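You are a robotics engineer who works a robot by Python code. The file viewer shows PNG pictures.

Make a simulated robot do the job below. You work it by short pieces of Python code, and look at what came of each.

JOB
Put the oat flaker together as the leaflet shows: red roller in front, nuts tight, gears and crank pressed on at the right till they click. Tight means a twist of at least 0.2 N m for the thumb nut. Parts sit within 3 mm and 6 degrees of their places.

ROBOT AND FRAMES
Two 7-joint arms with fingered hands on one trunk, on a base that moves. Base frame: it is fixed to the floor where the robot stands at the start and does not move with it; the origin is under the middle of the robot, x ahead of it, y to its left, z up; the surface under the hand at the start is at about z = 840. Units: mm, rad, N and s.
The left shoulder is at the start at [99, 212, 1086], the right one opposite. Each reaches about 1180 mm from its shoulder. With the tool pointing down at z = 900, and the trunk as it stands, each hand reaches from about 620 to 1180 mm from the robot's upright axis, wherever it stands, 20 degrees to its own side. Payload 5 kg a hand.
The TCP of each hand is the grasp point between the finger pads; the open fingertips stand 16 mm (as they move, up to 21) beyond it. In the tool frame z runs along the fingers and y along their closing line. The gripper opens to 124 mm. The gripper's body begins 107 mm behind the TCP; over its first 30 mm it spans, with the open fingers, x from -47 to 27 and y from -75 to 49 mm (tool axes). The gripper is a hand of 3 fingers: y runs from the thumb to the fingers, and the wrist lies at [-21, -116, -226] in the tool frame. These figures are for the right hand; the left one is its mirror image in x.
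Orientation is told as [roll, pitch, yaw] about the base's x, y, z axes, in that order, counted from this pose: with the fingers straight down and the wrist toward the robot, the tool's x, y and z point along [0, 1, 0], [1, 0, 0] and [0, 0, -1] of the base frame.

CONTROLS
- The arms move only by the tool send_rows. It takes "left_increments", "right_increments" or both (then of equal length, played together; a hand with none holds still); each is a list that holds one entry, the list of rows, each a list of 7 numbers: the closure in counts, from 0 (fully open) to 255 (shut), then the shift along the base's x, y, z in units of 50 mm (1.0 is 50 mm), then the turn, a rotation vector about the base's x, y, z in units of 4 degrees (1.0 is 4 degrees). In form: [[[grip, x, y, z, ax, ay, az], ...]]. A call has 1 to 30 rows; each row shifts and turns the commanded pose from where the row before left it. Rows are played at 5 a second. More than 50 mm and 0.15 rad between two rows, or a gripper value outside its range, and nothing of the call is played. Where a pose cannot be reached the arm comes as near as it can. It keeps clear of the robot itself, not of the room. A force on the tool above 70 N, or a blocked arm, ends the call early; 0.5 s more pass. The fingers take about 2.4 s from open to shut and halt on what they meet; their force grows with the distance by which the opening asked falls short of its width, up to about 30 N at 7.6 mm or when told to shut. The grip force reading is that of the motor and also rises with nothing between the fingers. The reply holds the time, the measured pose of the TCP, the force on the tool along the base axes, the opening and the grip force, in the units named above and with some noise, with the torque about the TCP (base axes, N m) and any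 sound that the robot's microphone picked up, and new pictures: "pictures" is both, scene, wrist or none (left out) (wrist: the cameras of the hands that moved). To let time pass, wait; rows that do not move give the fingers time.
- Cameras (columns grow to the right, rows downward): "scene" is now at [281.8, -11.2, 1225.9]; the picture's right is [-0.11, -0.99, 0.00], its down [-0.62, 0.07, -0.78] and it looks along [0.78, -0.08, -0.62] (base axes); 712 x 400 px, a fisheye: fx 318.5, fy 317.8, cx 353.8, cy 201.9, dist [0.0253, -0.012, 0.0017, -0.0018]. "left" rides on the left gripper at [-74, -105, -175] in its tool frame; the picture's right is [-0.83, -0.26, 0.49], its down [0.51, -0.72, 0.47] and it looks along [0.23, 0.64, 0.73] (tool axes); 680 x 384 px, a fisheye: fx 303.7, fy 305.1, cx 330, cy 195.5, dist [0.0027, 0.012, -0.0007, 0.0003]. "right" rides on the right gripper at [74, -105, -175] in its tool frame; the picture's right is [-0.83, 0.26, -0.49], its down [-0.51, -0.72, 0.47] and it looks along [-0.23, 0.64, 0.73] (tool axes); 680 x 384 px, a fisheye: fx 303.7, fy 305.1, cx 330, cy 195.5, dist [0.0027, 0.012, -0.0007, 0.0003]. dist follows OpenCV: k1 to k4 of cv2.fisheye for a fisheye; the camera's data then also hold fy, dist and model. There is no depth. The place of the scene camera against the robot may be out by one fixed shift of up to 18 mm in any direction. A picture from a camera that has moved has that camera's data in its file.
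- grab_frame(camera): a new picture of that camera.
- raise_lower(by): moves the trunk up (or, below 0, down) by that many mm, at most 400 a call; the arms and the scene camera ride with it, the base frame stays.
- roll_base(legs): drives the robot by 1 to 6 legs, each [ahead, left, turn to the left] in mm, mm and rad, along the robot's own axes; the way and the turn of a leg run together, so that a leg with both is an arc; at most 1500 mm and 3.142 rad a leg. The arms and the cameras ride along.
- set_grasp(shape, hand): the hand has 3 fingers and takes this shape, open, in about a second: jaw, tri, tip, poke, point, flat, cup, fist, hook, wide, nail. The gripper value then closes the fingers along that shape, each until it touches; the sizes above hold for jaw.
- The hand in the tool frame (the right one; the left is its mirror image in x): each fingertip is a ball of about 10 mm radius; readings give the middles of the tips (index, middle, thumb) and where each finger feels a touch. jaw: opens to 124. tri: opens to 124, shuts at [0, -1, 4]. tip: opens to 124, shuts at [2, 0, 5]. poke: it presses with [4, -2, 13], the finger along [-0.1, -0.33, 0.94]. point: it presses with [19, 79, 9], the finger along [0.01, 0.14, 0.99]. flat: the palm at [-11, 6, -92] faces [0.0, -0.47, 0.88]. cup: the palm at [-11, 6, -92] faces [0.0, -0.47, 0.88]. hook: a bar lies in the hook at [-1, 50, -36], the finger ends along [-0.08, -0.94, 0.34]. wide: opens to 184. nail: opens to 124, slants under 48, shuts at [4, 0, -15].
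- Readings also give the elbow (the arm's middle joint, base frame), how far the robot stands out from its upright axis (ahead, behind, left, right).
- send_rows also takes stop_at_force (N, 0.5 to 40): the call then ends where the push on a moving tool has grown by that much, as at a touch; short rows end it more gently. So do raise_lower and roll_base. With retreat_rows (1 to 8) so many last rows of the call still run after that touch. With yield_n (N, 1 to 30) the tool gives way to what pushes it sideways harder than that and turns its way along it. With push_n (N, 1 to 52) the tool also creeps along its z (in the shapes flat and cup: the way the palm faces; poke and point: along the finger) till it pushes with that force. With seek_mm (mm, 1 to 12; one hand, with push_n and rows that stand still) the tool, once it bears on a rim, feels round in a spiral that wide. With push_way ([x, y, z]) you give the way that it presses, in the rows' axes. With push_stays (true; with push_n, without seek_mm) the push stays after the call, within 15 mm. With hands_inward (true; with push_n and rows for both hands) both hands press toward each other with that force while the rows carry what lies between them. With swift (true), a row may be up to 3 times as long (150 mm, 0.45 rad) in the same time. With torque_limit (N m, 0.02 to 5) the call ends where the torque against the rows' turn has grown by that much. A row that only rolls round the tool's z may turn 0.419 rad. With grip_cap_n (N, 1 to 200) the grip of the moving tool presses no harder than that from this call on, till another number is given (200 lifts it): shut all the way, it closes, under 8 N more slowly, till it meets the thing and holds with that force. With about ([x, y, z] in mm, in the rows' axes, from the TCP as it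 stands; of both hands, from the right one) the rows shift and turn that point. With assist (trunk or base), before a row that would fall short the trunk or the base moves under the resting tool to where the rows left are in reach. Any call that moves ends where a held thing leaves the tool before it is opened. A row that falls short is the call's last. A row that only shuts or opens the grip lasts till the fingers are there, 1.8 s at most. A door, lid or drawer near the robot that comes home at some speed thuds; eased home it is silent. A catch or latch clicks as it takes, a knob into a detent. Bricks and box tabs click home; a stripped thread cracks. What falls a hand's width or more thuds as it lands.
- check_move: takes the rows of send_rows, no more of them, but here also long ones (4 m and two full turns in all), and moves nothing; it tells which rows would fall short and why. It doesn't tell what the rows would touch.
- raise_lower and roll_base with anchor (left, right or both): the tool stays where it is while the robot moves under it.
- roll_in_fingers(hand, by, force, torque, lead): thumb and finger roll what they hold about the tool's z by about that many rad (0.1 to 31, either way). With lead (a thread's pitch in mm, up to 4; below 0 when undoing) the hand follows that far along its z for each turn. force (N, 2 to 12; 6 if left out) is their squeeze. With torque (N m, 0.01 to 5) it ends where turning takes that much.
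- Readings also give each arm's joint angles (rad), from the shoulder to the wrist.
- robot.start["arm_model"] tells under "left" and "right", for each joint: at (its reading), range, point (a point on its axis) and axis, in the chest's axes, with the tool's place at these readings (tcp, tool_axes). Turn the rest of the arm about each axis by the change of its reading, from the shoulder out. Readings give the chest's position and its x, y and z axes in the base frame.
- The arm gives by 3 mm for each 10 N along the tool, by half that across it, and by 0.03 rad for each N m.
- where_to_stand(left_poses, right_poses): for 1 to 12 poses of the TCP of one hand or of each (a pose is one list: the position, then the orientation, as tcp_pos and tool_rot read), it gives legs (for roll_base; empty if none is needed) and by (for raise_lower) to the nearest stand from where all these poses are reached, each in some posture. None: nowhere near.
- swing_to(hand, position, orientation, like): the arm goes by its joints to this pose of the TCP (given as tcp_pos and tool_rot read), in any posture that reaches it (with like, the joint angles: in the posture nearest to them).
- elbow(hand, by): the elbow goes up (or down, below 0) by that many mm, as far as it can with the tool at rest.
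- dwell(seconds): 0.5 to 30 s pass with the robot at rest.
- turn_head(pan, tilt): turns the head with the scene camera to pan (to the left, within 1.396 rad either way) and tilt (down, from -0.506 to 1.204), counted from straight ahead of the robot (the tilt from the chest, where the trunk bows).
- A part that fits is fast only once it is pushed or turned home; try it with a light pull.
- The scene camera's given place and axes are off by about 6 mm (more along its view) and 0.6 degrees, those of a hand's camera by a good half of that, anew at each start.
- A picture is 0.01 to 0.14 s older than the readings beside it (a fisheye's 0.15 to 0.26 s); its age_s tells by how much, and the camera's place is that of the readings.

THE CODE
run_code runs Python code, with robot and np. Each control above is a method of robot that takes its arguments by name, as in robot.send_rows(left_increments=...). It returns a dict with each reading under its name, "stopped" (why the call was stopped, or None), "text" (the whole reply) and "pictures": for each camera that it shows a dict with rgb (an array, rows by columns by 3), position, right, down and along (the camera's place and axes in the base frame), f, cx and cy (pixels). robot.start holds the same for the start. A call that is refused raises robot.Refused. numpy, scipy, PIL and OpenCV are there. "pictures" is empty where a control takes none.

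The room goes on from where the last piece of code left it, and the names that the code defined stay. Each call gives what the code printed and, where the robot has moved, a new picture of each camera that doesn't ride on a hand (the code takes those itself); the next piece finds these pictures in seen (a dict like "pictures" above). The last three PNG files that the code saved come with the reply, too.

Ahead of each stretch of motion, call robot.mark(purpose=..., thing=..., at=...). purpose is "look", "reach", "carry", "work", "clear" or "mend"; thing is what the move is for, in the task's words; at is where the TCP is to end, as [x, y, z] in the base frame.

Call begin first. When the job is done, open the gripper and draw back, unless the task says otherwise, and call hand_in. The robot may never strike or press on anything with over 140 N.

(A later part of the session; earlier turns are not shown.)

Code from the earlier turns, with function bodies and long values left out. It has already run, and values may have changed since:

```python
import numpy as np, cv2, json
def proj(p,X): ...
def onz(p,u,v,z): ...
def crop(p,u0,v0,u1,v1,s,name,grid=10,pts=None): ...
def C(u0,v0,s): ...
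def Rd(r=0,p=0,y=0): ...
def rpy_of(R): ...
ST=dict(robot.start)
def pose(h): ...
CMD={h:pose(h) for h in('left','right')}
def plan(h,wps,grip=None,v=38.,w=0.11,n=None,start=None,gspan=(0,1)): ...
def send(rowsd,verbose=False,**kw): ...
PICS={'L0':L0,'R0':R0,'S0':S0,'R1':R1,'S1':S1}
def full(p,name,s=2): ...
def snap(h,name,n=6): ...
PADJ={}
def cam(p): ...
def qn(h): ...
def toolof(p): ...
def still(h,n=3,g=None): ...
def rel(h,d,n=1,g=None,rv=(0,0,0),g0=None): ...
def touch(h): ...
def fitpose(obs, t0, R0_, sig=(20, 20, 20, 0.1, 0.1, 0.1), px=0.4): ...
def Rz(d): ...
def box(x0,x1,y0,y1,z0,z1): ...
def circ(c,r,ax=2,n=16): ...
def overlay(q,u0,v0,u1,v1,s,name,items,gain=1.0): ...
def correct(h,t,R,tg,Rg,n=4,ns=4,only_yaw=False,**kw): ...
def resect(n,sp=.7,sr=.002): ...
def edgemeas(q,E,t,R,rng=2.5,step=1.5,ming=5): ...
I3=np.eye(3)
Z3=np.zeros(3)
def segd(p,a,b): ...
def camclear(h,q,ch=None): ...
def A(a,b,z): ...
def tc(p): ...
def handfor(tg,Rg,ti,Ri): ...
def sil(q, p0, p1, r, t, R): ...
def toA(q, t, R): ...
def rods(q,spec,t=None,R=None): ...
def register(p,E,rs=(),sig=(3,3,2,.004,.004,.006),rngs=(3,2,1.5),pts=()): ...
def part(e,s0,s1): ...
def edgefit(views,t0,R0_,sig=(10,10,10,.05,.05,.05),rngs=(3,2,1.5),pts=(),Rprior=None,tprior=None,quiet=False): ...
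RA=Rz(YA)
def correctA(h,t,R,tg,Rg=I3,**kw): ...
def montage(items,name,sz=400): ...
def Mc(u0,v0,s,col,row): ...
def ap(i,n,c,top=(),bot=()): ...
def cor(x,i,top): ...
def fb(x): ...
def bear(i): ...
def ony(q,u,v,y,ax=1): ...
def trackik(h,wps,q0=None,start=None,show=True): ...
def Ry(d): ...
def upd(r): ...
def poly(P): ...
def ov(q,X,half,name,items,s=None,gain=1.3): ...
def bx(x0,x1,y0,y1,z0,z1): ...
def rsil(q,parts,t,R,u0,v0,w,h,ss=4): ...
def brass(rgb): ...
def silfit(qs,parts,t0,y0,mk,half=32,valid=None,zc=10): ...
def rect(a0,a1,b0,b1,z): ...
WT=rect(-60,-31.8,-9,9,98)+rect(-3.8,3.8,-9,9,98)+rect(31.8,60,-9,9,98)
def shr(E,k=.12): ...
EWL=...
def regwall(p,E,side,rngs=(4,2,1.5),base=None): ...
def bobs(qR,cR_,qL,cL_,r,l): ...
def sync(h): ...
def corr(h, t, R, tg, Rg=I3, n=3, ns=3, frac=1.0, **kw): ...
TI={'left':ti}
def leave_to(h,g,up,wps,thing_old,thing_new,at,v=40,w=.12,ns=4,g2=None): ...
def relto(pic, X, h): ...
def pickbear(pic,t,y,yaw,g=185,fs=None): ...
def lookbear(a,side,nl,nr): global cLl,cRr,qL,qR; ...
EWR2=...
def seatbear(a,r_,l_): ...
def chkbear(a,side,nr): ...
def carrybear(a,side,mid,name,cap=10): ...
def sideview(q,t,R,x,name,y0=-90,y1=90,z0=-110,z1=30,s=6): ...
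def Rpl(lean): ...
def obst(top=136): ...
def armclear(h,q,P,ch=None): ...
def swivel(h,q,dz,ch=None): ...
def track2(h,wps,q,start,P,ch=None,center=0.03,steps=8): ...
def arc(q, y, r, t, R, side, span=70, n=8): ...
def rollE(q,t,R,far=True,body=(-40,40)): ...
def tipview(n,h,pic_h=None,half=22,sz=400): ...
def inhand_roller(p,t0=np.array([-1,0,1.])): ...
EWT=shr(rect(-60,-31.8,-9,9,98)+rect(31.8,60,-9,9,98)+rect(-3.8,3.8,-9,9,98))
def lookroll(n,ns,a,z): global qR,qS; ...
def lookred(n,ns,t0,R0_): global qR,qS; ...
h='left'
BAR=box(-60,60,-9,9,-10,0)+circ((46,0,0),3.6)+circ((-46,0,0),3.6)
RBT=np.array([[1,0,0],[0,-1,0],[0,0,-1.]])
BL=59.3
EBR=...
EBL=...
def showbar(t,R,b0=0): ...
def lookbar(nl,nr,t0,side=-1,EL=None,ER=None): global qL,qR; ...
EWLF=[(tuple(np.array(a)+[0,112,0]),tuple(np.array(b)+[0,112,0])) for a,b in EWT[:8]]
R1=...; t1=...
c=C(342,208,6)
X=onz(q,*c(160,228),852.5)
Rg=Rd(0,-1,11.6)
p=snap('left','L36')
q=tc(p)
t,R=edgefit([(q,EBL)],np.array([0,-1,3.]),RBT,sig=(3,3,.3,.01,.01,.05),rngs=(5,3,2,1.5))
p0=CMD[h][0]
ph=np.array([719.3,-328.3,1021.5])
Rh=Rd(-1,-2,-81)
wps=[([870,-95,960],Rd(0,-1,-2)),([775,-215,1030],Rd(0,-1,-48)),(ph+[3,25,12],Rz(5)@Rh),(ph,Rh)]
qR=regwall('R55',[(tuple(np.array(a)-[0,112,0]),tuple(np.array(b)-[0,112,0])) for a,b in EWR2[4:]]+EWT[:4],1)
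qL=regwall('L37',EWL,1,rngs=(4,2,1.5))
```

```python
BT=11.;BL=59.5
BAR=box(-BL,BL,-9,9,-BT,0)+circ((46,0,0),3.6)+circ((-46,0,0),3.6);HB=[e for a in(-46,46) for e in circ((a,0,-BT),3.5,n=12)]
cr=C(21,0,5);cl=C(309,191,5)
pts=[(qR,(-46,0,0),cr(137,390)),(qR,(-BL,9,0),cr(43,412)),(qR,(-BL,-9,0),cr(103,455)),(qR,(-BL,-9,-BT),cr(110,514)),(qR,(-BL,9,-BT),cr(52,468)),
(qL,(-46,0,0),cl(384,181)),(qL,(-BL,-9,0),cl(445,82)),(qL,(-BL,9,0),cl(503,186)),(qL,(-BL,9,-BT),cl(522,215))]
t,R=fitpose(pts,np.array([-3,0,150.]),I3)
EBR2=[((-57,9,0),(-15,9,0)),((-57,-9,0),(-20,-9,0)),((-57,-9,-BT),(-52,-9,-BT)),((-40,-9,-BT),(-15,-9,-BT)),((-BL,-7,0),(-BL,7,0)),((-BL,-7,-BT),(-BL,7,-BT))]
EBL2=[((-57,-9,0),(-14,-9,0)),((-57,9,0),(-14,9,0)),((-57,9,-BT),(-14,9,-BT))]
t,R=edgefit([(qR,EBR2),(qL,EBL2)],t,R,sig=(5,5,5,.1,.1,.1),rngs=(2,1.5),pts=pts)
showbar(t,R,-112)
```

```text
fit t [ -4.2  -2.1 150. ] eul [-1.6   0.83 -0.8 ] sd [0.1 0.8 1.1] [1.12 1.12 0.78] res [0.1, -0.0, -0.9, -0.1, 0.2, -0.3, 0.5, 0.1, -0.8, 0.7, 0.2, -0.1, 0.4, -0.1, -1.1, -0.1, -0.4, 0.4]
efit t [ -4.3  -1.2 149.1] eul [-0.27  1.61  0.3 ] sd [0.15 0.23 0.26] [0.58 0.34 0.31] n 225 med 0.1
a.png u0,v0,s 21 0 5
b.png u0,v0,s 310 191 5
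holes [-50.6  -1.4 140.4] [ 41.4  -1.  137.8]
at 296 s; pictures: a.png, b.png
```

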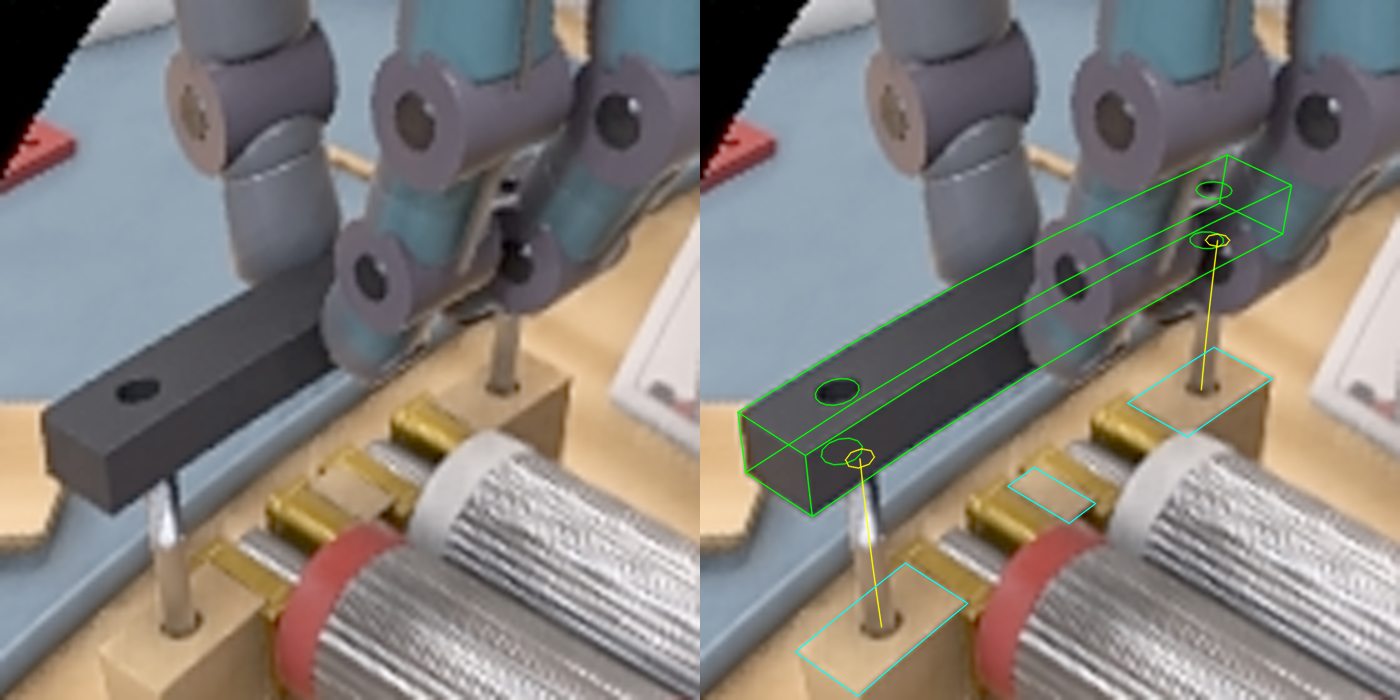

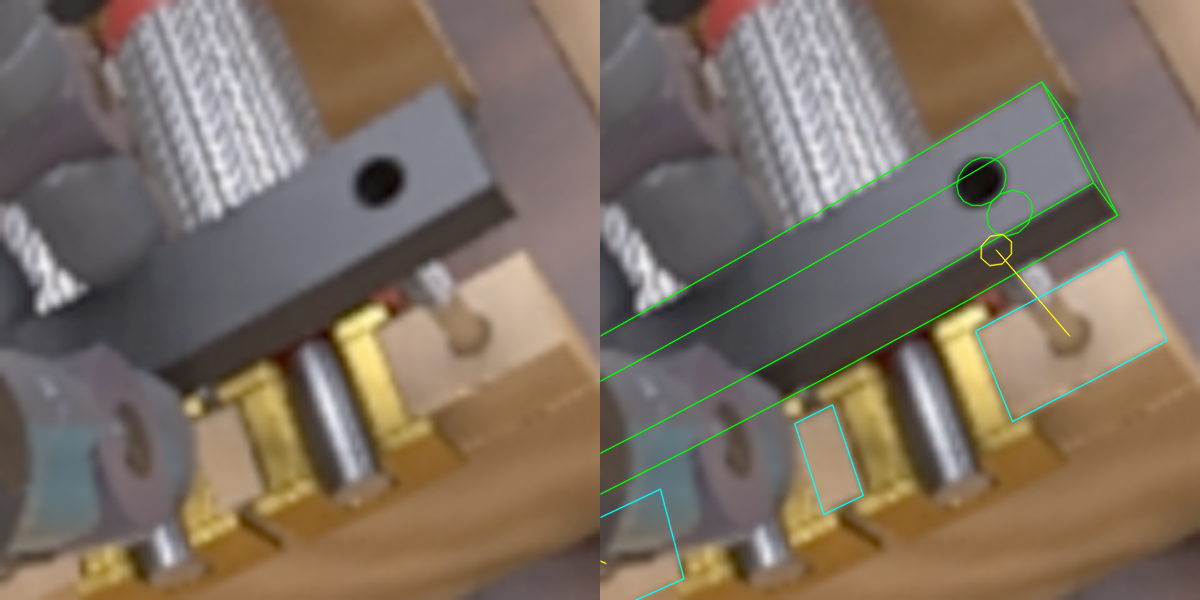

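```python
def blob(q,uv,r=6,dark=True):
    g=q['rgb'].astype(float).mean(2);u,v=uv
    for it in range(3):
        U,V=np.meshgrid(np.arange(int(u-r-1),int(u+r+3)),np.arange(int(v-r-1),int(v+r+3)));m=np.hypot(U-u,V-v)<=r;G=g[V,U]*(1 if dark else -1)
        lo,hi=np.percentile(G[m],4),np.percentile(G[m],75);w=np.clip((hi-G)/(hi-lo)-.35,0,.3)*m;u,v=(w*U).sum()/w.sum(),(w*V).sum()/w.sum()
    return np.array([u,v])
EWRL=[(tuple(np.array(a)-[0,112,0]),tuple(np.array(b)-[0,112,0])) for a,b in EWR2[4:]]+EWT[:4]
def lookbar2(nl,nr,t0):
    global qR,qL
    snap('left',nl);snap('right',nr);PADJ[nr]=PADJ['R8']
    qR=regwall(nr,EWRL,1);qL=regwall(nl,EWL,1,rngs=(4,2,1.5));t0=np.array(t0,float)
    pts=[(qR,(-46,0,0),blob(qR,proj(qR,t0+[-46,0,0]),6)),(qL,(-46,0,0),blob(qL,proj(qL,t0+[-46,0,0]),8))]*2
    t,R=edgefit([(qR,EBR2),(qL,EBL2)],t0,I3,sig=(4,4,4,.03,.03,.03),rngs=(2,1.5),pts=pts)
    showbar(t,R,-112);return t,R
r=corr(h,t,R,(-.2,-.1,147.8),n=3,ns=4)
t,R=lookbar2('L38','R56',(0,0,147.8))
```

```text
move [ 3.8  1.6 -1.3] [ 0.51 -1.55 -0.31]
DEV left [-0.3 -2.1 -1.5] 0.008
  >> ["left joints allow a turn about the tool's z of: [1.396, -2.618]"]
left: t=297.9 pos=[722.8, -328.8, 1018.7] rpy=[0.6, -1.4, -81.6] F=[0.1, 0.6, -0.7] T=[-0.02, 0.02, -0.02] open=10.9 gf=12.3
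efit t [ 720.8 -327.4  868.1] eul [-0.02  0.11  8.46] sd [0.51 0.34 0.58] [0.19 0.19 0.14] n 143 med 0.11
efit t [ 721.5 -326.4  867.5] eul [0.2  0.01 8.34] sd [0.38 0.43 0.99] [0.17 0.21 0.32] n 158 med 0.18
efit t [  0.3  -1.1 146.9] eul [-0.03 -0.33 -0.2 ] sd [0.12 0.23 0.31] [0.6  0.44 0.33] n 220 med 0.08
a.png u0,v0,s 21 0 5
b.png u0,v0,s 315 187 5
holes [-45.6  -1.  136.6] [ 46.4  -1.3 137.2]
at 298 s; pictures: scene, a.png, b.png
```

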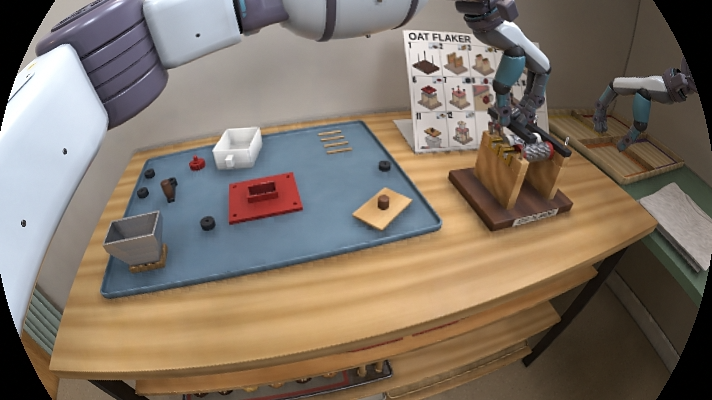

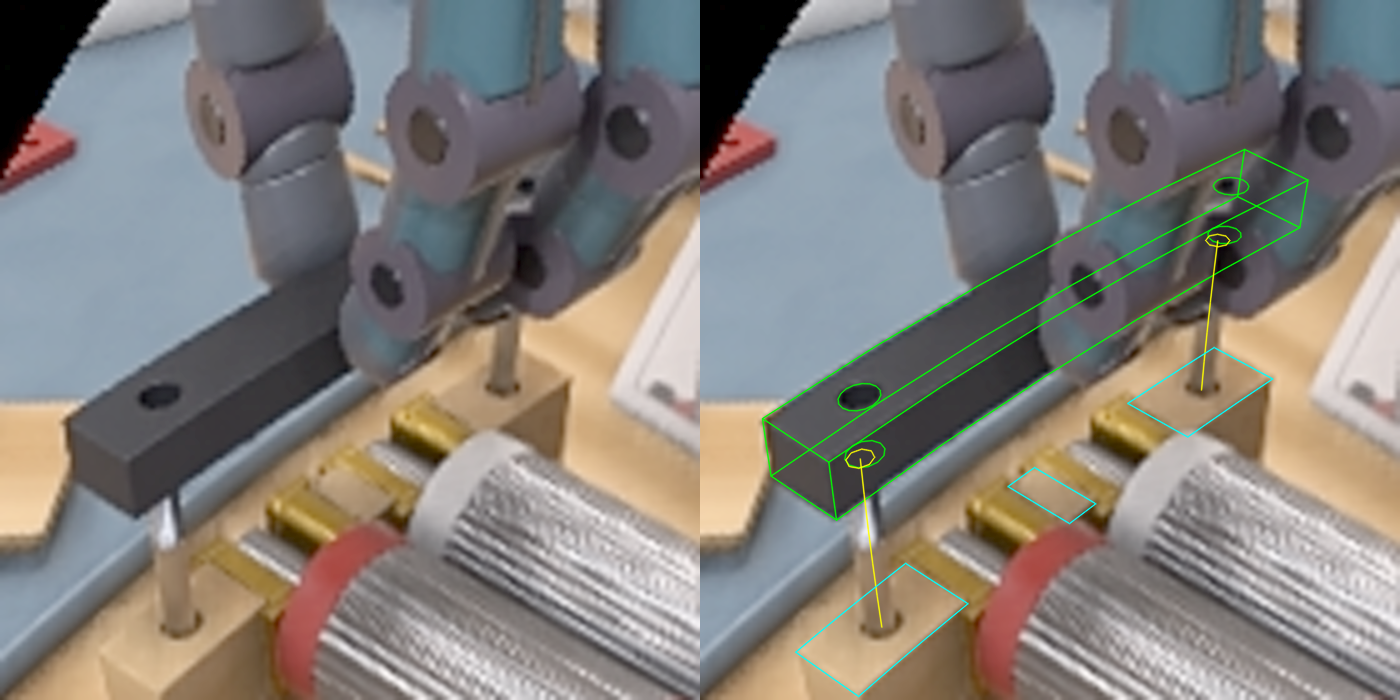

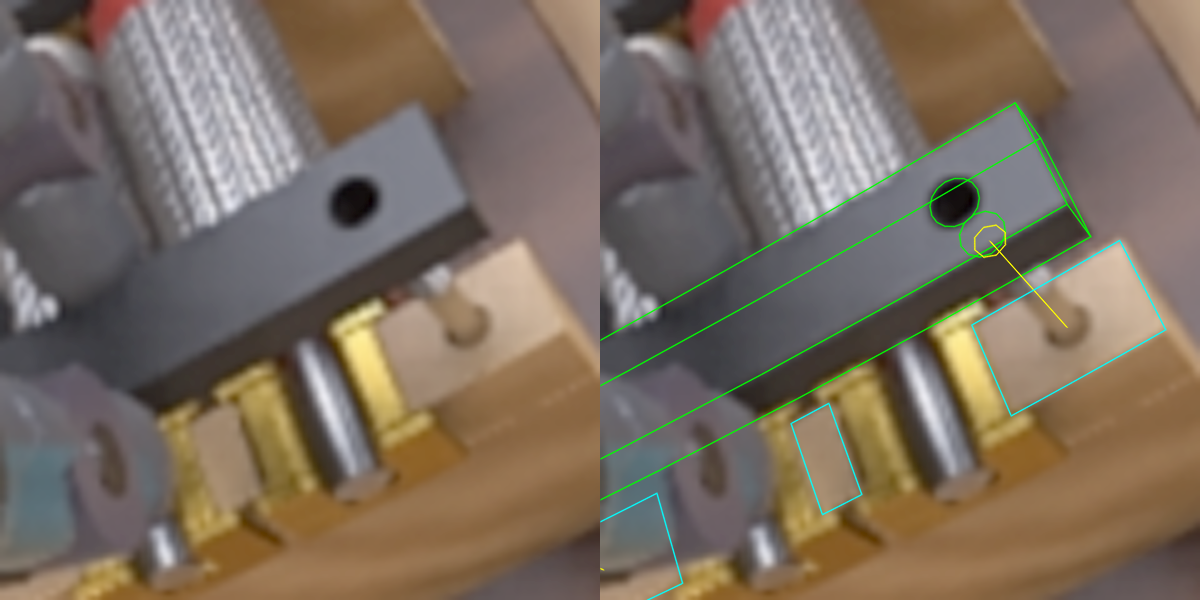

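```python
d=RA@np.array([-.2,.9,0]);z0=CMD[h][0][2]
r=send({h:rel(h,d+[0,0,-.3],1)+rel(h,[0,0,-5],4)+rel(h,[0,0,-15],5)+rel(h,[0,0,-12],5)+still(h,1)},stop_at_force=3)
touch(h);print(z0-pose(h)[0][2])
snap('right','R57');PADJ['R57']=PADJ['R8'];qR=regwall('R57',EWRL[:5],1)
ov(qR,[0,0,120],70,'a.png',[(BAR,np.array([0,0,109.5]),I3,(0,255,0))],s=5,gain=1.5)
```

```text
>> ["left joints allow a turn about the tool's z of: [1.396, -2.618]", "stopped in row 11 (left hand): the force on the tool changed by as much as was asked; the commanded pose now lies on the row's line, as far along as the tool got"]
STOPPED stopped in row 11 (left hand): the force on the tool changed by as much as was asked; the commanded pose now lies on the row's line, as far along as the tool got
left: t=300.6 pos=[722.5, -326.3, 1003.1] rpy=[0.6, -1.4, -81.6] F=[-1.4, -0.6, -1.1] T=[-0.01, 0.01, 0.0] open=11.9 gf=11.6
left {'left_fingertips': [[-9.5, 14.7, 4.2], [15.4, 14.8, 4.0], [-1.2, -17.9, 3.4]], 'left_touch': [[-8.6, 7.9, 5.4], [14.9, 8.5, 4.9], [-0.8, -10.2, 5.3]]}
17.14402227627363
efit t [ 721.1 -326.5  866.2] eul [0.04 0.02 8.35] sd [0.81 0.46 1.37] [0.2  0.21 0.19] n 107 med 0.08
a.png u0,v0,s 21 11 5
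at 301 s; pictures: scene, a.png
```

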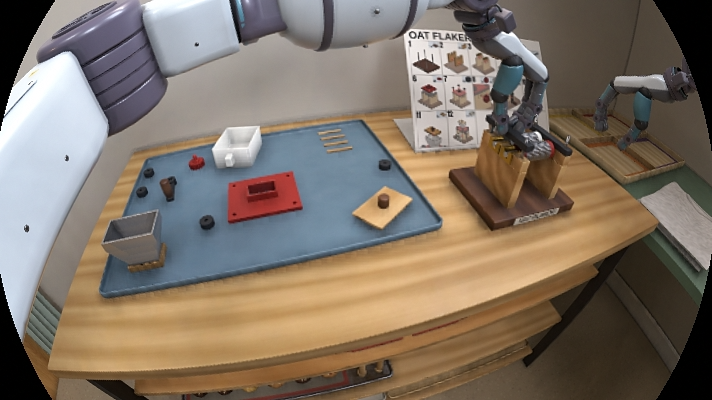

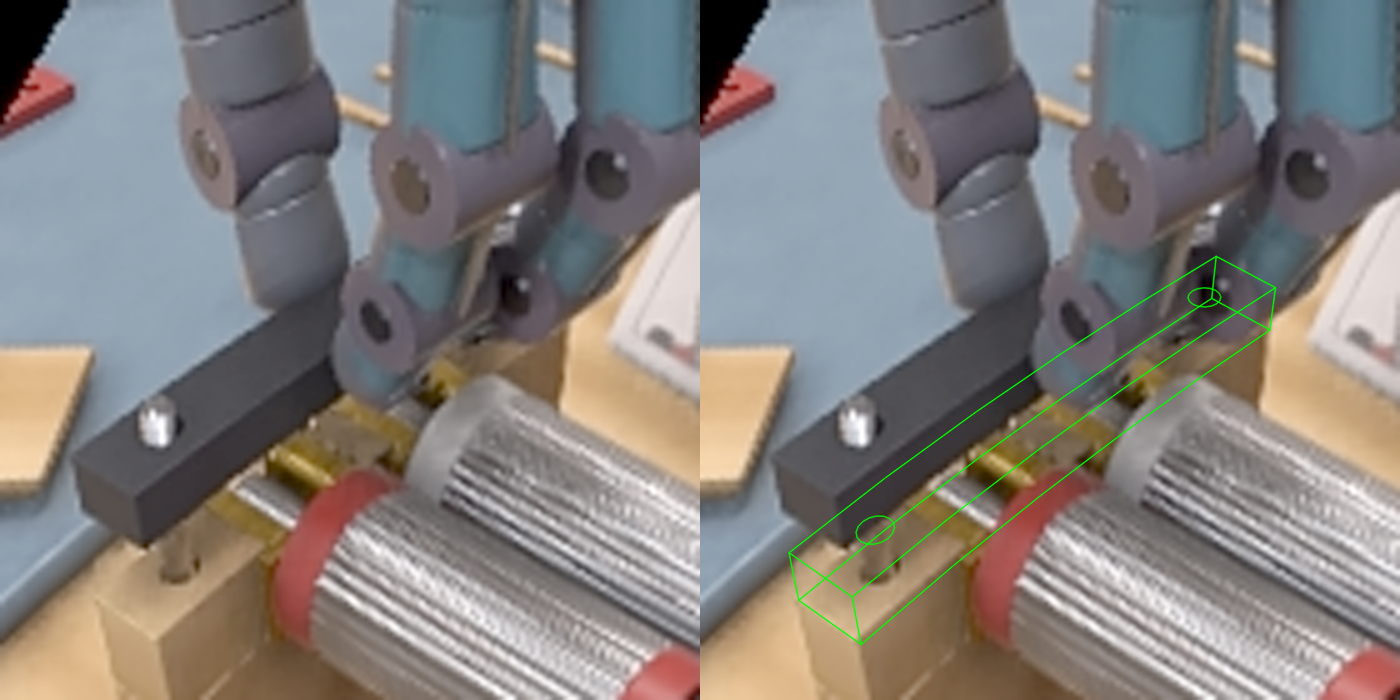

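```python
r=send({h:rel(h,[-.6,0,-8],3)+rel(h,[0,0,-7],4)+still(h,1)},stop_at_force=4)
touch(h)
snap('right','R57');PADJ['R57']=PADJ['R8'];qR=regwall('R57',EWRL[:5],1)
ov(qR,[0,0,120],70,'a.png',[(BAR,np.array([0,0,109.5]),I3,(0,255,0))],s=5,gain=1.5)
crop(PICS['L28'],195,270,320,380,7,'b.png')
crop(PICS['L9'] if False else PICS['S13'],222,168,310,228,10,'c.png')
```

```text
>> ["left joints allow a turn about the tool's z of: [1.396, -2.618]"]
left: t=302.3 pos=[721.1, -328.0, 987.2] rpy=[0.5, -1.5, -81.6] F=[-1.7, 0.5, 2.1] T=[-0.05, 0.03, -0.02] open=11.5 gf=12.0
left {'left_fingertips': [[-9.5, 14.7, 4.2], [15.1, 14.9, 4.1], [0.1, -17.9, 3.7]], 'left_touch': [[-9.9, 10.0, 8.0], [15.3, 8.4, 6.7], [-1.2, -9.8, 5.3]]}
efit t [ 720.8 -327.9  866. ] eul [0.04 0.02 8.44] sd [0.81 0.46 1.37] [0.2  0.21 0.19] n 106 med 0.08
a.png u0,v0,s 21 12 5
at 302 s; pictures: scene, a.png, b.png, c.png
```

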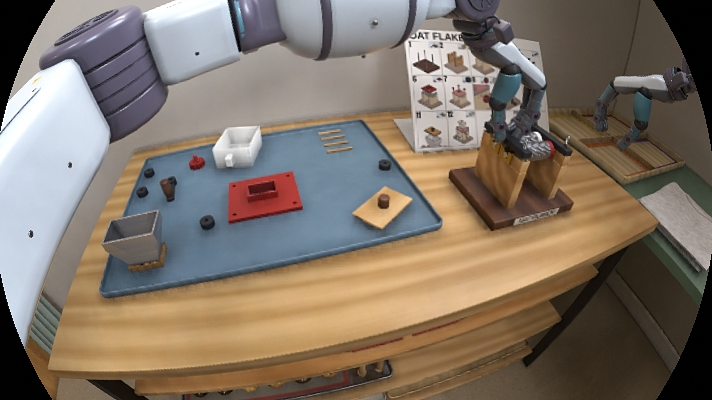

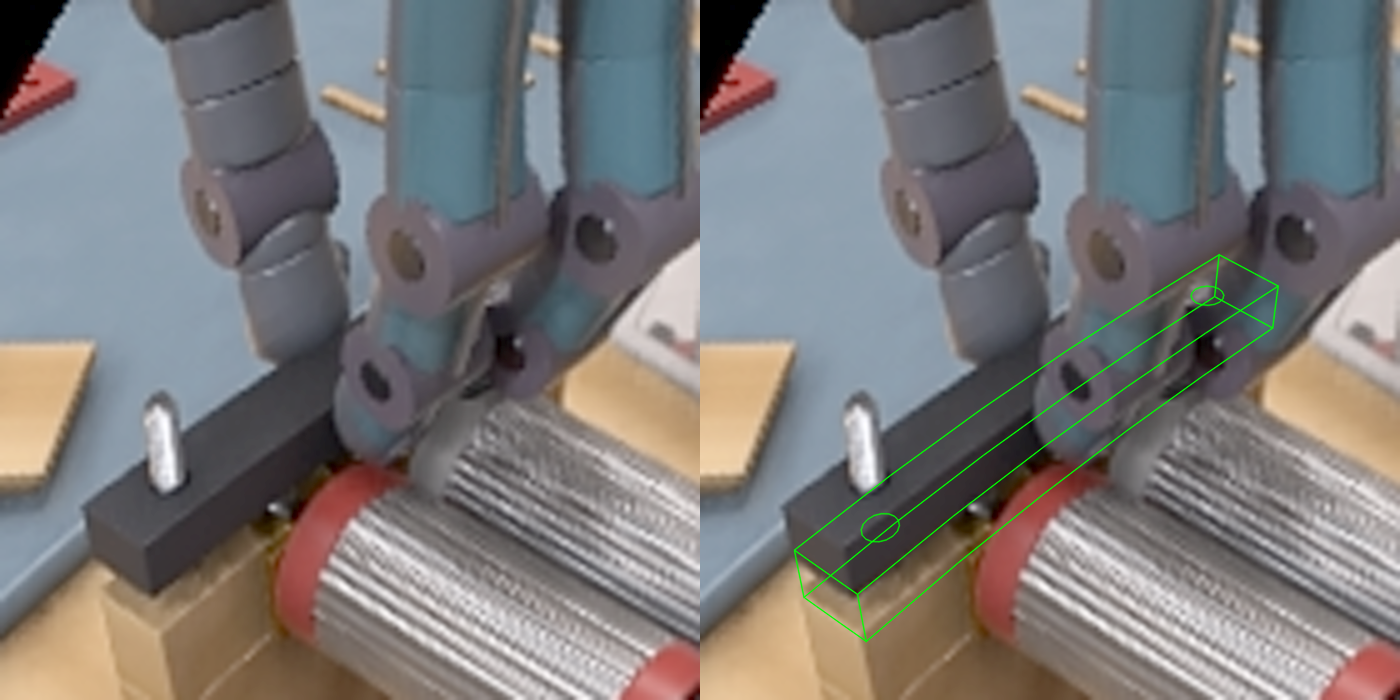

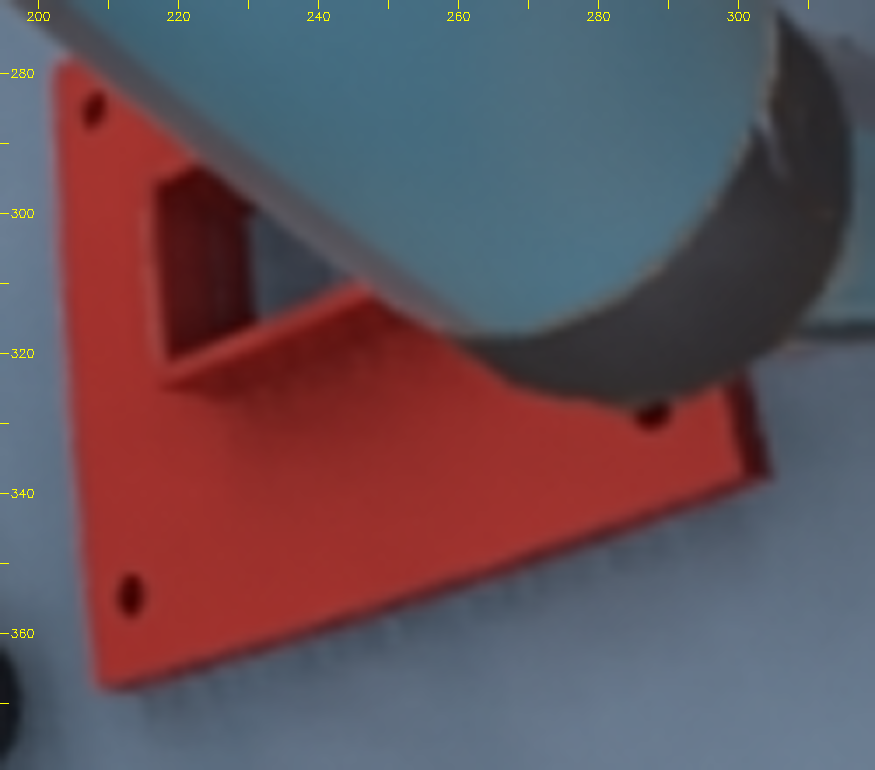

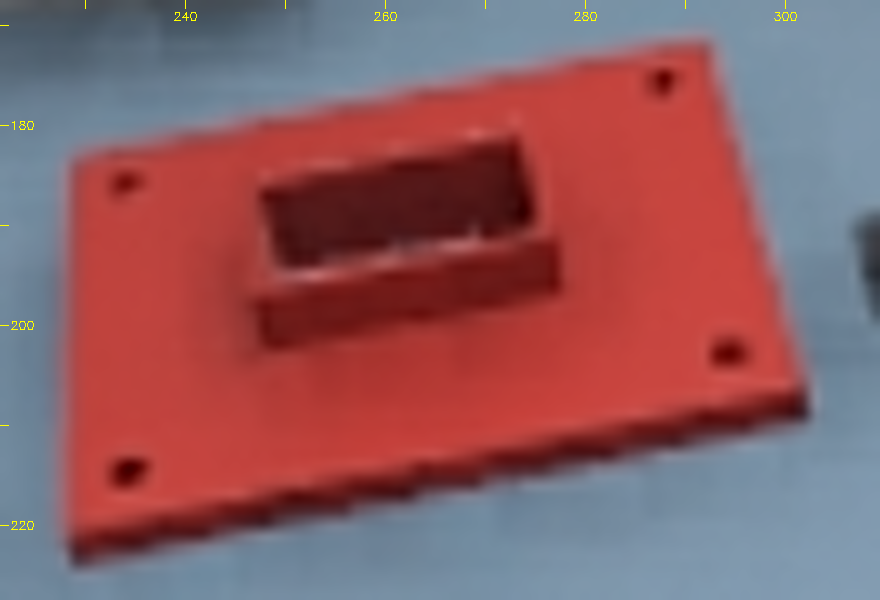

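```python
CMD[h]=sync(h)
wps=[([735,-180,1040],Rd(0,0,-78)),([760,50,1000],Rd(0,0,-79)),([768,121,935],Rd(0,-1,-79))]
track2(h,wps+[([770,116,868],None)],qn(h),CMD[h],obst())
robot.mark(purpose='clear',thing='second black bar',at=(CMD[h][0]+[0,0,45]).round().tolist())
r=send({h:rel(h,[0,0,1.],1,g=205)})
robot.mark(purpose='reach',thing='red top plate',at=[770,116,868])
rows=plan(h,[(CMD[h][0]+[0,0,45],None)]+wps,v=38,grip=118,gspan=(.3,.8))
r=send({h:rows+still(h,4,118)})
snap('right','R58');PADJ['R58']=PADJ['R8'];qR=regwall('R58',EWR2[4:],-1)
ov(qR,[0,56,105],110,'a.png',[(BAR,np.array([0,b,109.5]),I3,(0,255,0)) for b in(0,112)],s=3,gain=1.5)
p=snap('left','L39');full(p,'b.png')
```

```text
[ 735. -180. 1040.] [  0.   0. -78.] [ 2.37  0.33 -1.41  1.53  1.81 -1.15 -0.14] err 0.0 cam 106 el [ 555.  331. 1165.] clear 78 254
[ 760.   50. 1000.] [  0.   0. -79.] [ 2.23  0.7  -1.3   1.65  1.88 -1.26 -0.42] err 0.0 cam 97 el [ 486.  494. 1101.] clear 197 269
[768. 121. 935.] [  0.  -1. -79.] [ 2.11  0.82 -1.27  1.67  1.87 -1.24 -0.56] err 0.0 cam 92 el [ 451.  537. 1057.] clear 366 347
[770. 116. 868.] [  0.  -1. -79.] [ 2.01  0.81 -1.28  1.67  1.81 -1.17 -0.59] err 0.0 cam 94 el [ 447.  536. 1023.] clear 400 358
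  >> ["left joints allow a turn about the tool's z of: [1.396, -2.618]"]
left: t=303.0 pos=[721.3, -328.1, 987.1] rpy=[0.5, -1.5, -81.6] F=[-0.4, -0.6, 1.8] T=[-0.06, 0.03, 0.01] open=13.1 gf=0.1
DEV left [ 0.4 -0.1 -2.6] 0.005
  >> ["left joints allow a turn about the tool's z of: [2.443, -3.665]"]
left: t=307.4 pos=[768.4, 120.9, 932.4] rpy=[0.3, -1.0, -78.9] F=[-0.2, 0.2, 0.3] T=[0.01, 0.01, 0.02] open=64.7 gf=0.1
efit t [ 736.5 -437.7  865.9] eul [0.02 0.01 8.45] sd [0.59 0.43 1.38] [0.2  0.21 0.2 ] n 106 med 0.07
a.png u0,v0,s 23 9 3
at 307 s; pictures: scene, a.png, b.png
```

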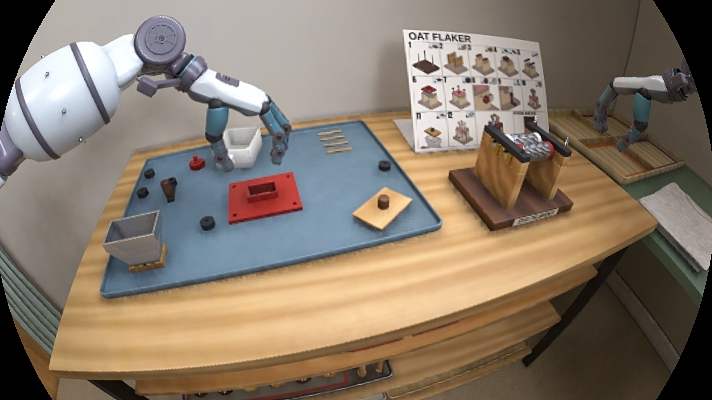

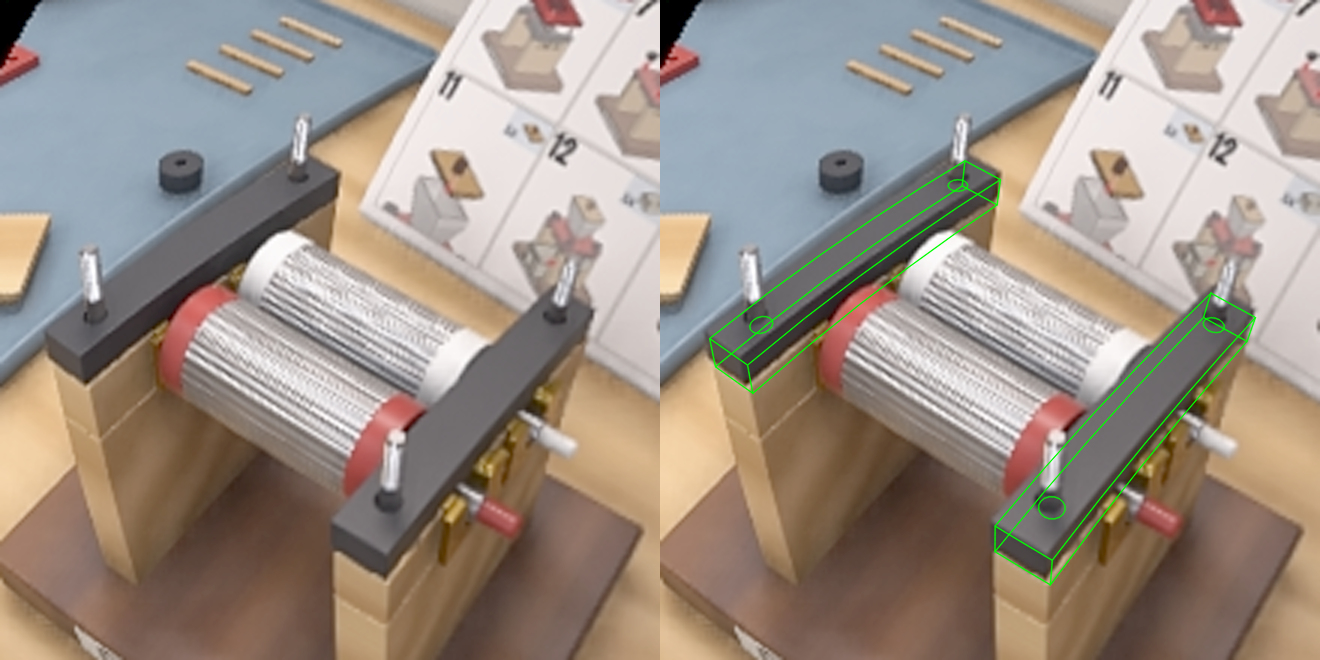

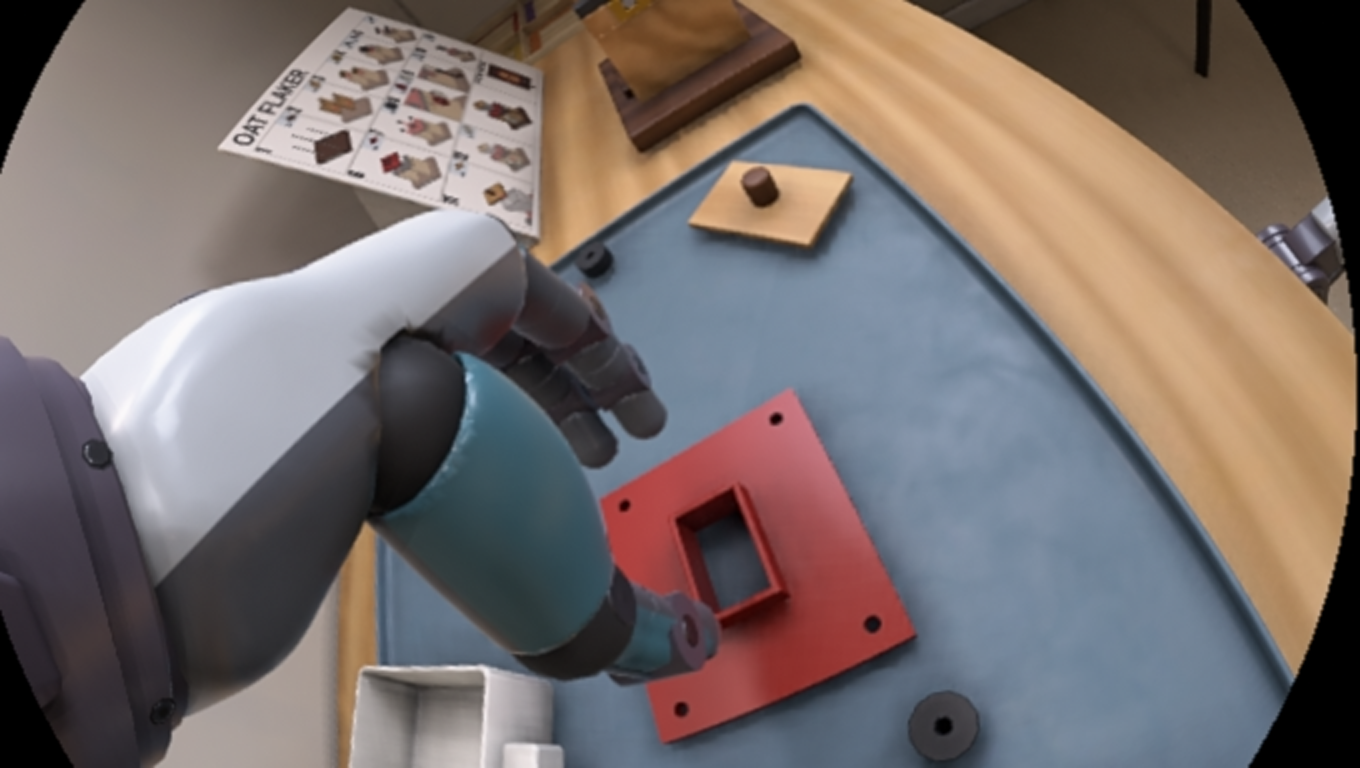

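```python
q=cam('L39');F2=C(0,0,2)
hol={(-46,-56):(776,418),(46,-56):(625,505),(-46,56):(872,623),(46,56):(681,709)}
pts=[(q,(a,b,0),blob(q,F2(*uv),6)) for (a,b),uv in hol.items()]
tp,Rp=fitpose(pts,np.array([770.8,115.6,855.3]),Rz(11),sig=(5,5,3,.005,.005,.05))
qp=toA(q,tp,Rp)
crop(PICS['L39'],295,185,465,380,6,'a.png')
for nm,uv,z in(('NR',(793,389),0),('NL',(916,635),0),('FL',(666,743),0)):print(nm,onz(qp,*F2(*uv),z).round(1))
```

```text
fit t [770.6 115.5 855.7] eul [-1.000e-02  2.000e-02  1.111e+01] sd [0.3 0.3 0.7] [0.25 0.26 0.16] res [0.1, 0.0, -0.1, 0.0, -0.1, -0.1, 0.0, 0.0]
NR [-60.4 -66.6   0. ]
NL [-60.1  68.5   0. ]
FL [57.9 68.4  0. ]
at 307 s; pictures: a.png
```

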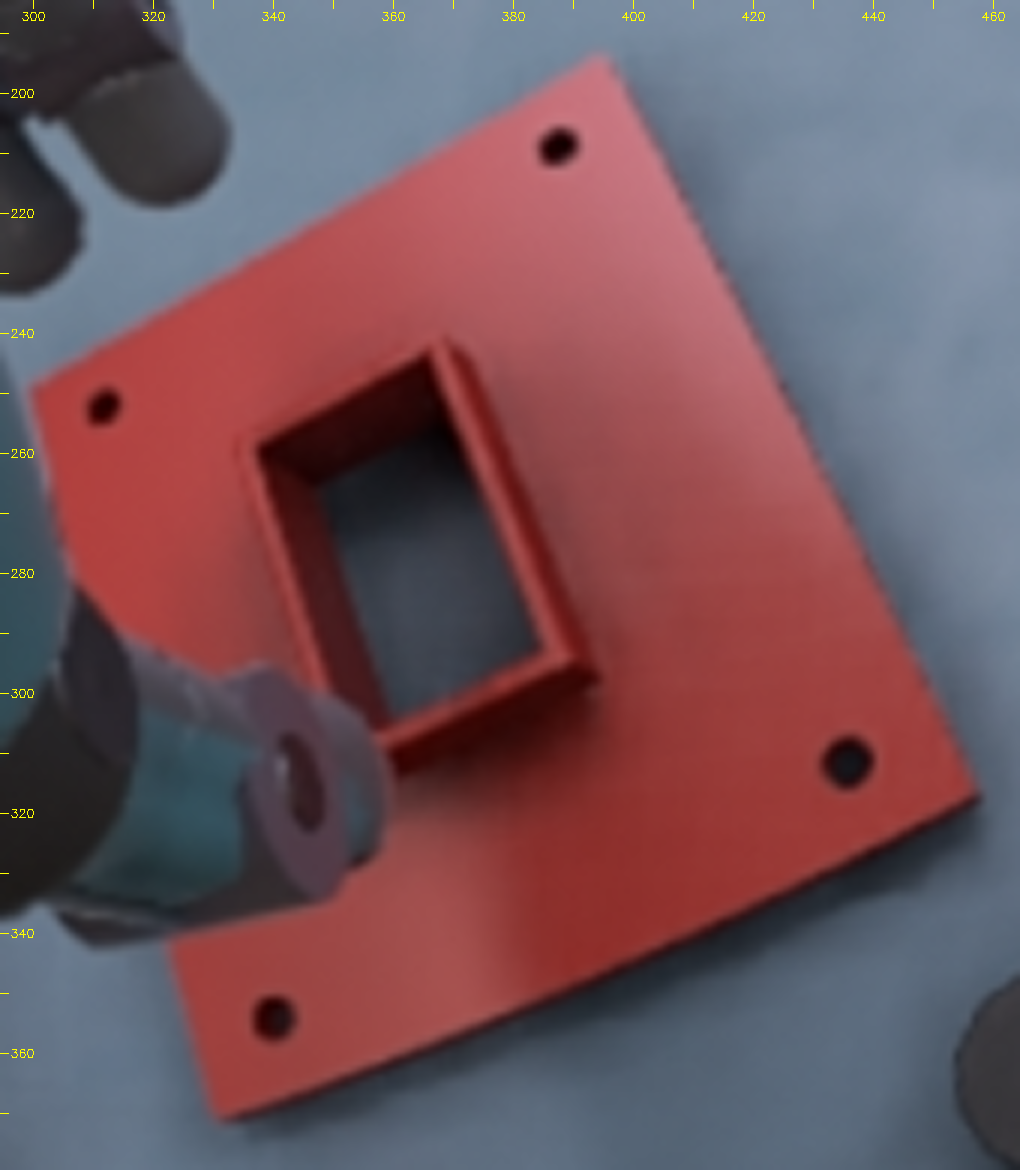

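```python
c=C(295,185,6)
print('collar base NL',onz(qp,*c(600,680),0).round(1))
for z in(13,14,15,16):print(z,[onz(qp,*c(*uv),z)[:2].round(1).tolist() for uv in((443,334),(235,440),(571,655),(432,350),(258,450),(547,648))])
print([onz(qp,*c(*uv),0)[:2].round(1).tolist() for uv in((606,52),(980,797),(220,1120),(30,385))])
print(relto(PICS['L39'],tp,h),toolof(PICS['L39'])[0],CMD[h][0],pose(h)[0]);touch(h)
```

```text
collar base NL [-18.4  28.6  -0. ]
13 [[-19.0, -27.9], [18.8, -29.3], [-18.9, 27.9], [-16.4, -26.4], [15.6, -25.7], [-16.1, 25.3]]
14 [[-19.2, -27.3], [18.4, -28.7], [-19.2, 28.2], [-16.7, -25.8], [15.2, -25.1], [-16.4, 25.7]]
15 [[-19.5, -26.7], [18.0, -28.1], [-19.4, 28.6], [-16.9, -25.2], [14.8, -24.5], [-16.6, 26.1]]
16 [[-19.7, -26.1], [17.6, -27.5], [-19.6, 29.0], [-17.2, -24.6], [14.5, -23.9], [-16.9, 26.5]]
[[-60.4, -67.8], [-60.2, 68.9], [59.2, 68.1], [59.4, -68.3]]
[769.56900905 114.917761   857.4815818 ] [768.98855172 121.58075776 933.20976376] [768. 121. 935.] [768.4 120.9 932.4]
left {'left_fingertips': [[-8.5, 42.6, 4.1], [16.2, 42.4, 4.7], [-0.3, -44.0, 3.9]]}
at 307 s; pictures: none, as the robot has not moved
```

```python
Rg=Rd(0,-1,-78.9)
r=send({h:plan(h,[([767.2,114.5,881],Rg)],v=22)})
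r=send({h:rel(h,[0,0,-13],6)},stop_at_force=2.5)
touch(h)
r=send({h:still(h,1,255)+still(h,2,255)},grip_cap_n=16)
touch(h)
PLATE=box(-59.8,59.8,-68.3,68.3,-6,0)+[e for a in(-46,46) for b in(-56,56) for e in circ((a,b,0),3.5,n=12)]+box(-18.8,18.8,-28.3,28.3,0,13)
def plateholes(q,t,R,which,r=7):return [(q,(a,b,0),blob(q,proj(q,t+R@[a,b,0]),r)) for a,b in which]
p=snap('left','L40');q=tc(p);tt,Rt=toolof(p)
t0=Rt.T@(tp-tt);R0_=Rt.T@Rp
t,R=fitpose(plateholes(q,t0,R0_,[(-46,-56),(-46,56)],9),t0,R0_,sig=(3,3,2,.01,.01,.04))
overlay(q,270,150,530,384,4,'a.png',[(PLATE,t,R,(0,255,0))])
```

```text
DEV left [-0.3  0.4 -4. ] 0.003
  >> ["left joints allow a turn about the tool's z of: [2.443, -3.316]"]
left: t=308.9 pos=[766.9, 114.9, 877.0] rpy=[0.2, -1.0, -78.9] F=[-0.3, 0.5, 0.0] T=[0.01, 0.05, -0.02] open=64.8 gf=0.1
  >> ["left joints allow a turn about the tool's z of: [2.618, -3.316]", "stopped in row 6 (left hand): the force on the tool changed by as much as was asked; the commanded pose now lies on the row's line, as far along as the tool got"]
STOPPED stopped in row 6 (left hand): the force on the tool changed by as much as was asked; the commanded pose now lies on the row's line, as far along as the tool got
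left: t=310.7 pos=[767.9, 114.8, 870.2] rpy=[0.2, -1.0, -78.9] F=[-0.1, 0.7, 0.7] T=[0.0, 0.04, -0.03] open=65.8 gf=0.1
left {'left_fingertips': [[-8.5, 42.6, 4.1], [16.2, 42.4, 4.7], [-0.3, -44.0, 3.9]]}
  >> ["left joints allow a turn about the tool's z of: [2.618, -3.316]"]
left: t=312.0 pos=[767.9, 114.6, 870.0] rpy=[0.2, -0.9, -78.9] F=[0.1, -0.9, -0.2] T=[0.12, 0.02, -0.05] open=52.9 gf=15.5
left {'left_fingertips': [[-9.7, 34.6, 5.3], [16.4, 35.9, 5.3], [-0.4, -37.5, 2.5]], 'left_touch': [[-8.4, 29.0, 4.8], [15.9, 28.8, 5.6], [-0.6, -30.8, 4.5]]}
fit t [ 3.7 -0.7 13.8] eul [-1.7901e+02 -7.0000e-02 -4.0000e-02] sd [0.3 0.6 1.2] [0.51 0.56 0.23] res [-0.0, -0.0, -0.0, 0.0]
at 312 s; pictures: scene, a.png
```

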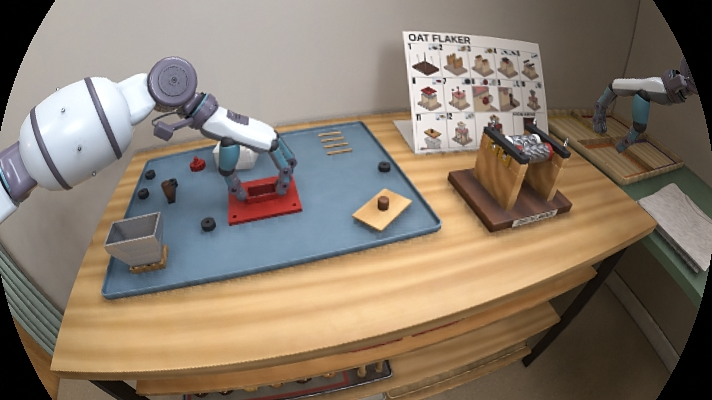

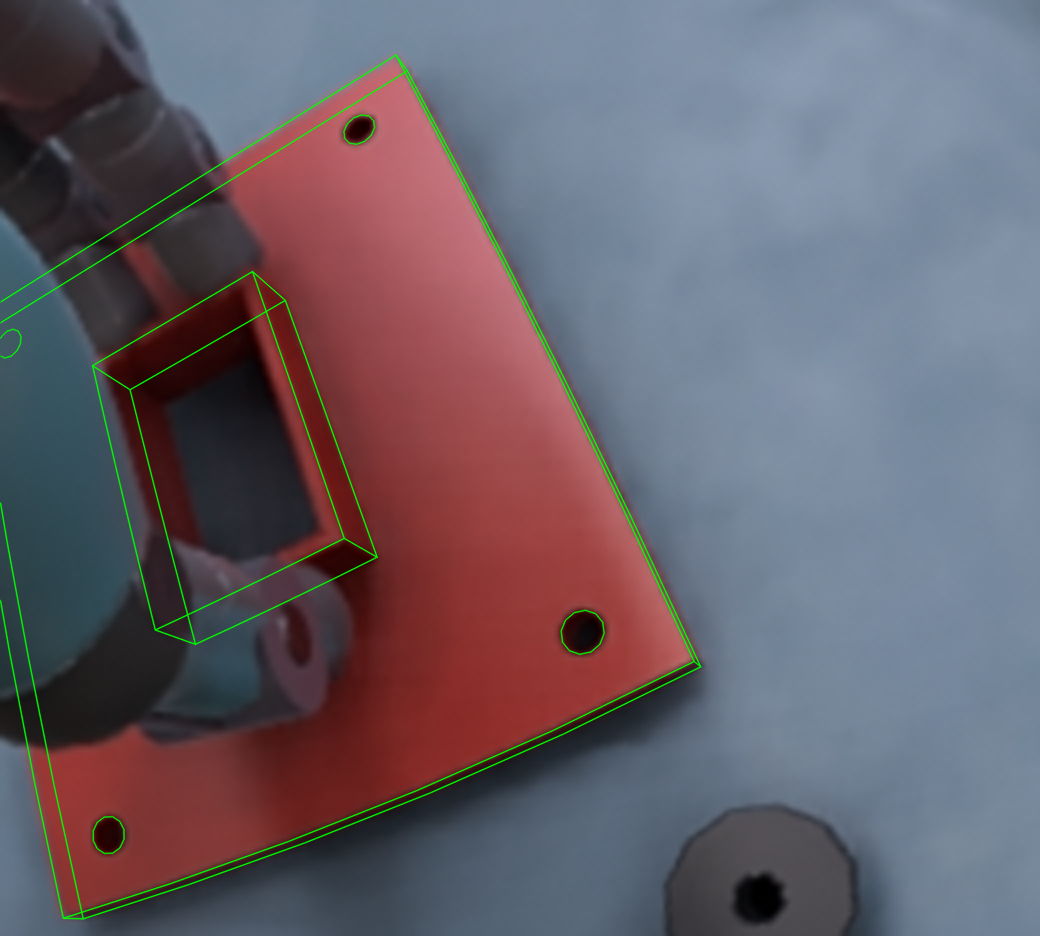

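```python
TI[h]=t.copy();tin,Rin=t,R
robot.mark(purpose='carry',thing='red top plate',at=A(0,0,131).round().tolist())
CMD[h]=(sync(h)[0],Rg);p0=CMD[h][0]
r=send({h:plan(h,[(p0+[0,0,24],None)],v=9)})
touch(h)
assert ST['left_opening']>48
ph,Rh=handfor(A(0,0,151),RA,tin,Rin);print(ph,np.degrees(rpy_of(Rh)))
wps=[([765,60,965],None),([745,-140,1042],Rh),(ph+[0,45,14],Rh),(ph,Rh)]
r=send({h:plan(h,wps,v=32,w=.11)+still(h,4)})
touch(h)
snap('left','L41');snap('right','R59');PADJ['R59']=PADJ['R8']
full(PICS['L41'],'a.png');full(PICS['R59'],'b.png')
```

```text
>> ["left joints allow a turn about the tool's z of: [2.443, -3.316]"]
left: t=313.3 pos=[766.7, 115.4, 893.2] rpy=[0.2, -1.0, -78.8] F=[-0.5, 1.0, -2.6] T=[-0.01, 0.0, 0.0] open=51.8 gf=15.3
left {'left_fingertips': [[-9.7, 34.6, 5.3], [16.4, 35.9, 5.3], [-0.3, -38.4, 2.5]], 'left_touch': [[-9.1, 27.8, 5.1], [15.8, 28.0, 5.1], [0.0, -29.9, 3.8]]}
[ 724.88092912 -383.08650604 1030.42540779] [ 7.53603432e-02 -9.87437426e-01 -8.16828150e+01]
DEV left [ 1.3 -1.5 -1.5] 0.006
  >> ["left joints allow a turn about the tool's z of: [0.873, -2.094]"]
left: t=318.2 pos=[726.2, -384.6, 1028.9] rpy=[0.1, -1.3, -81.5] F=[0.3, -0.2, -4.0] T=[0.01, -0.02, -0.01] open=51.8 gf=15.9
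left {'left_fingertips': [[-9.7, 34.6, 5.3], [16.4, 35.9, 5.3], [-0.3, -38.4, 2.5]], 'left_touch': [[-9.0, 27.8, 5.5], [15.5, 28.1, 4.6], [0.1, -30.6, 4.4]]}
at 318 s; pictures: scene, a.png, b.png
```

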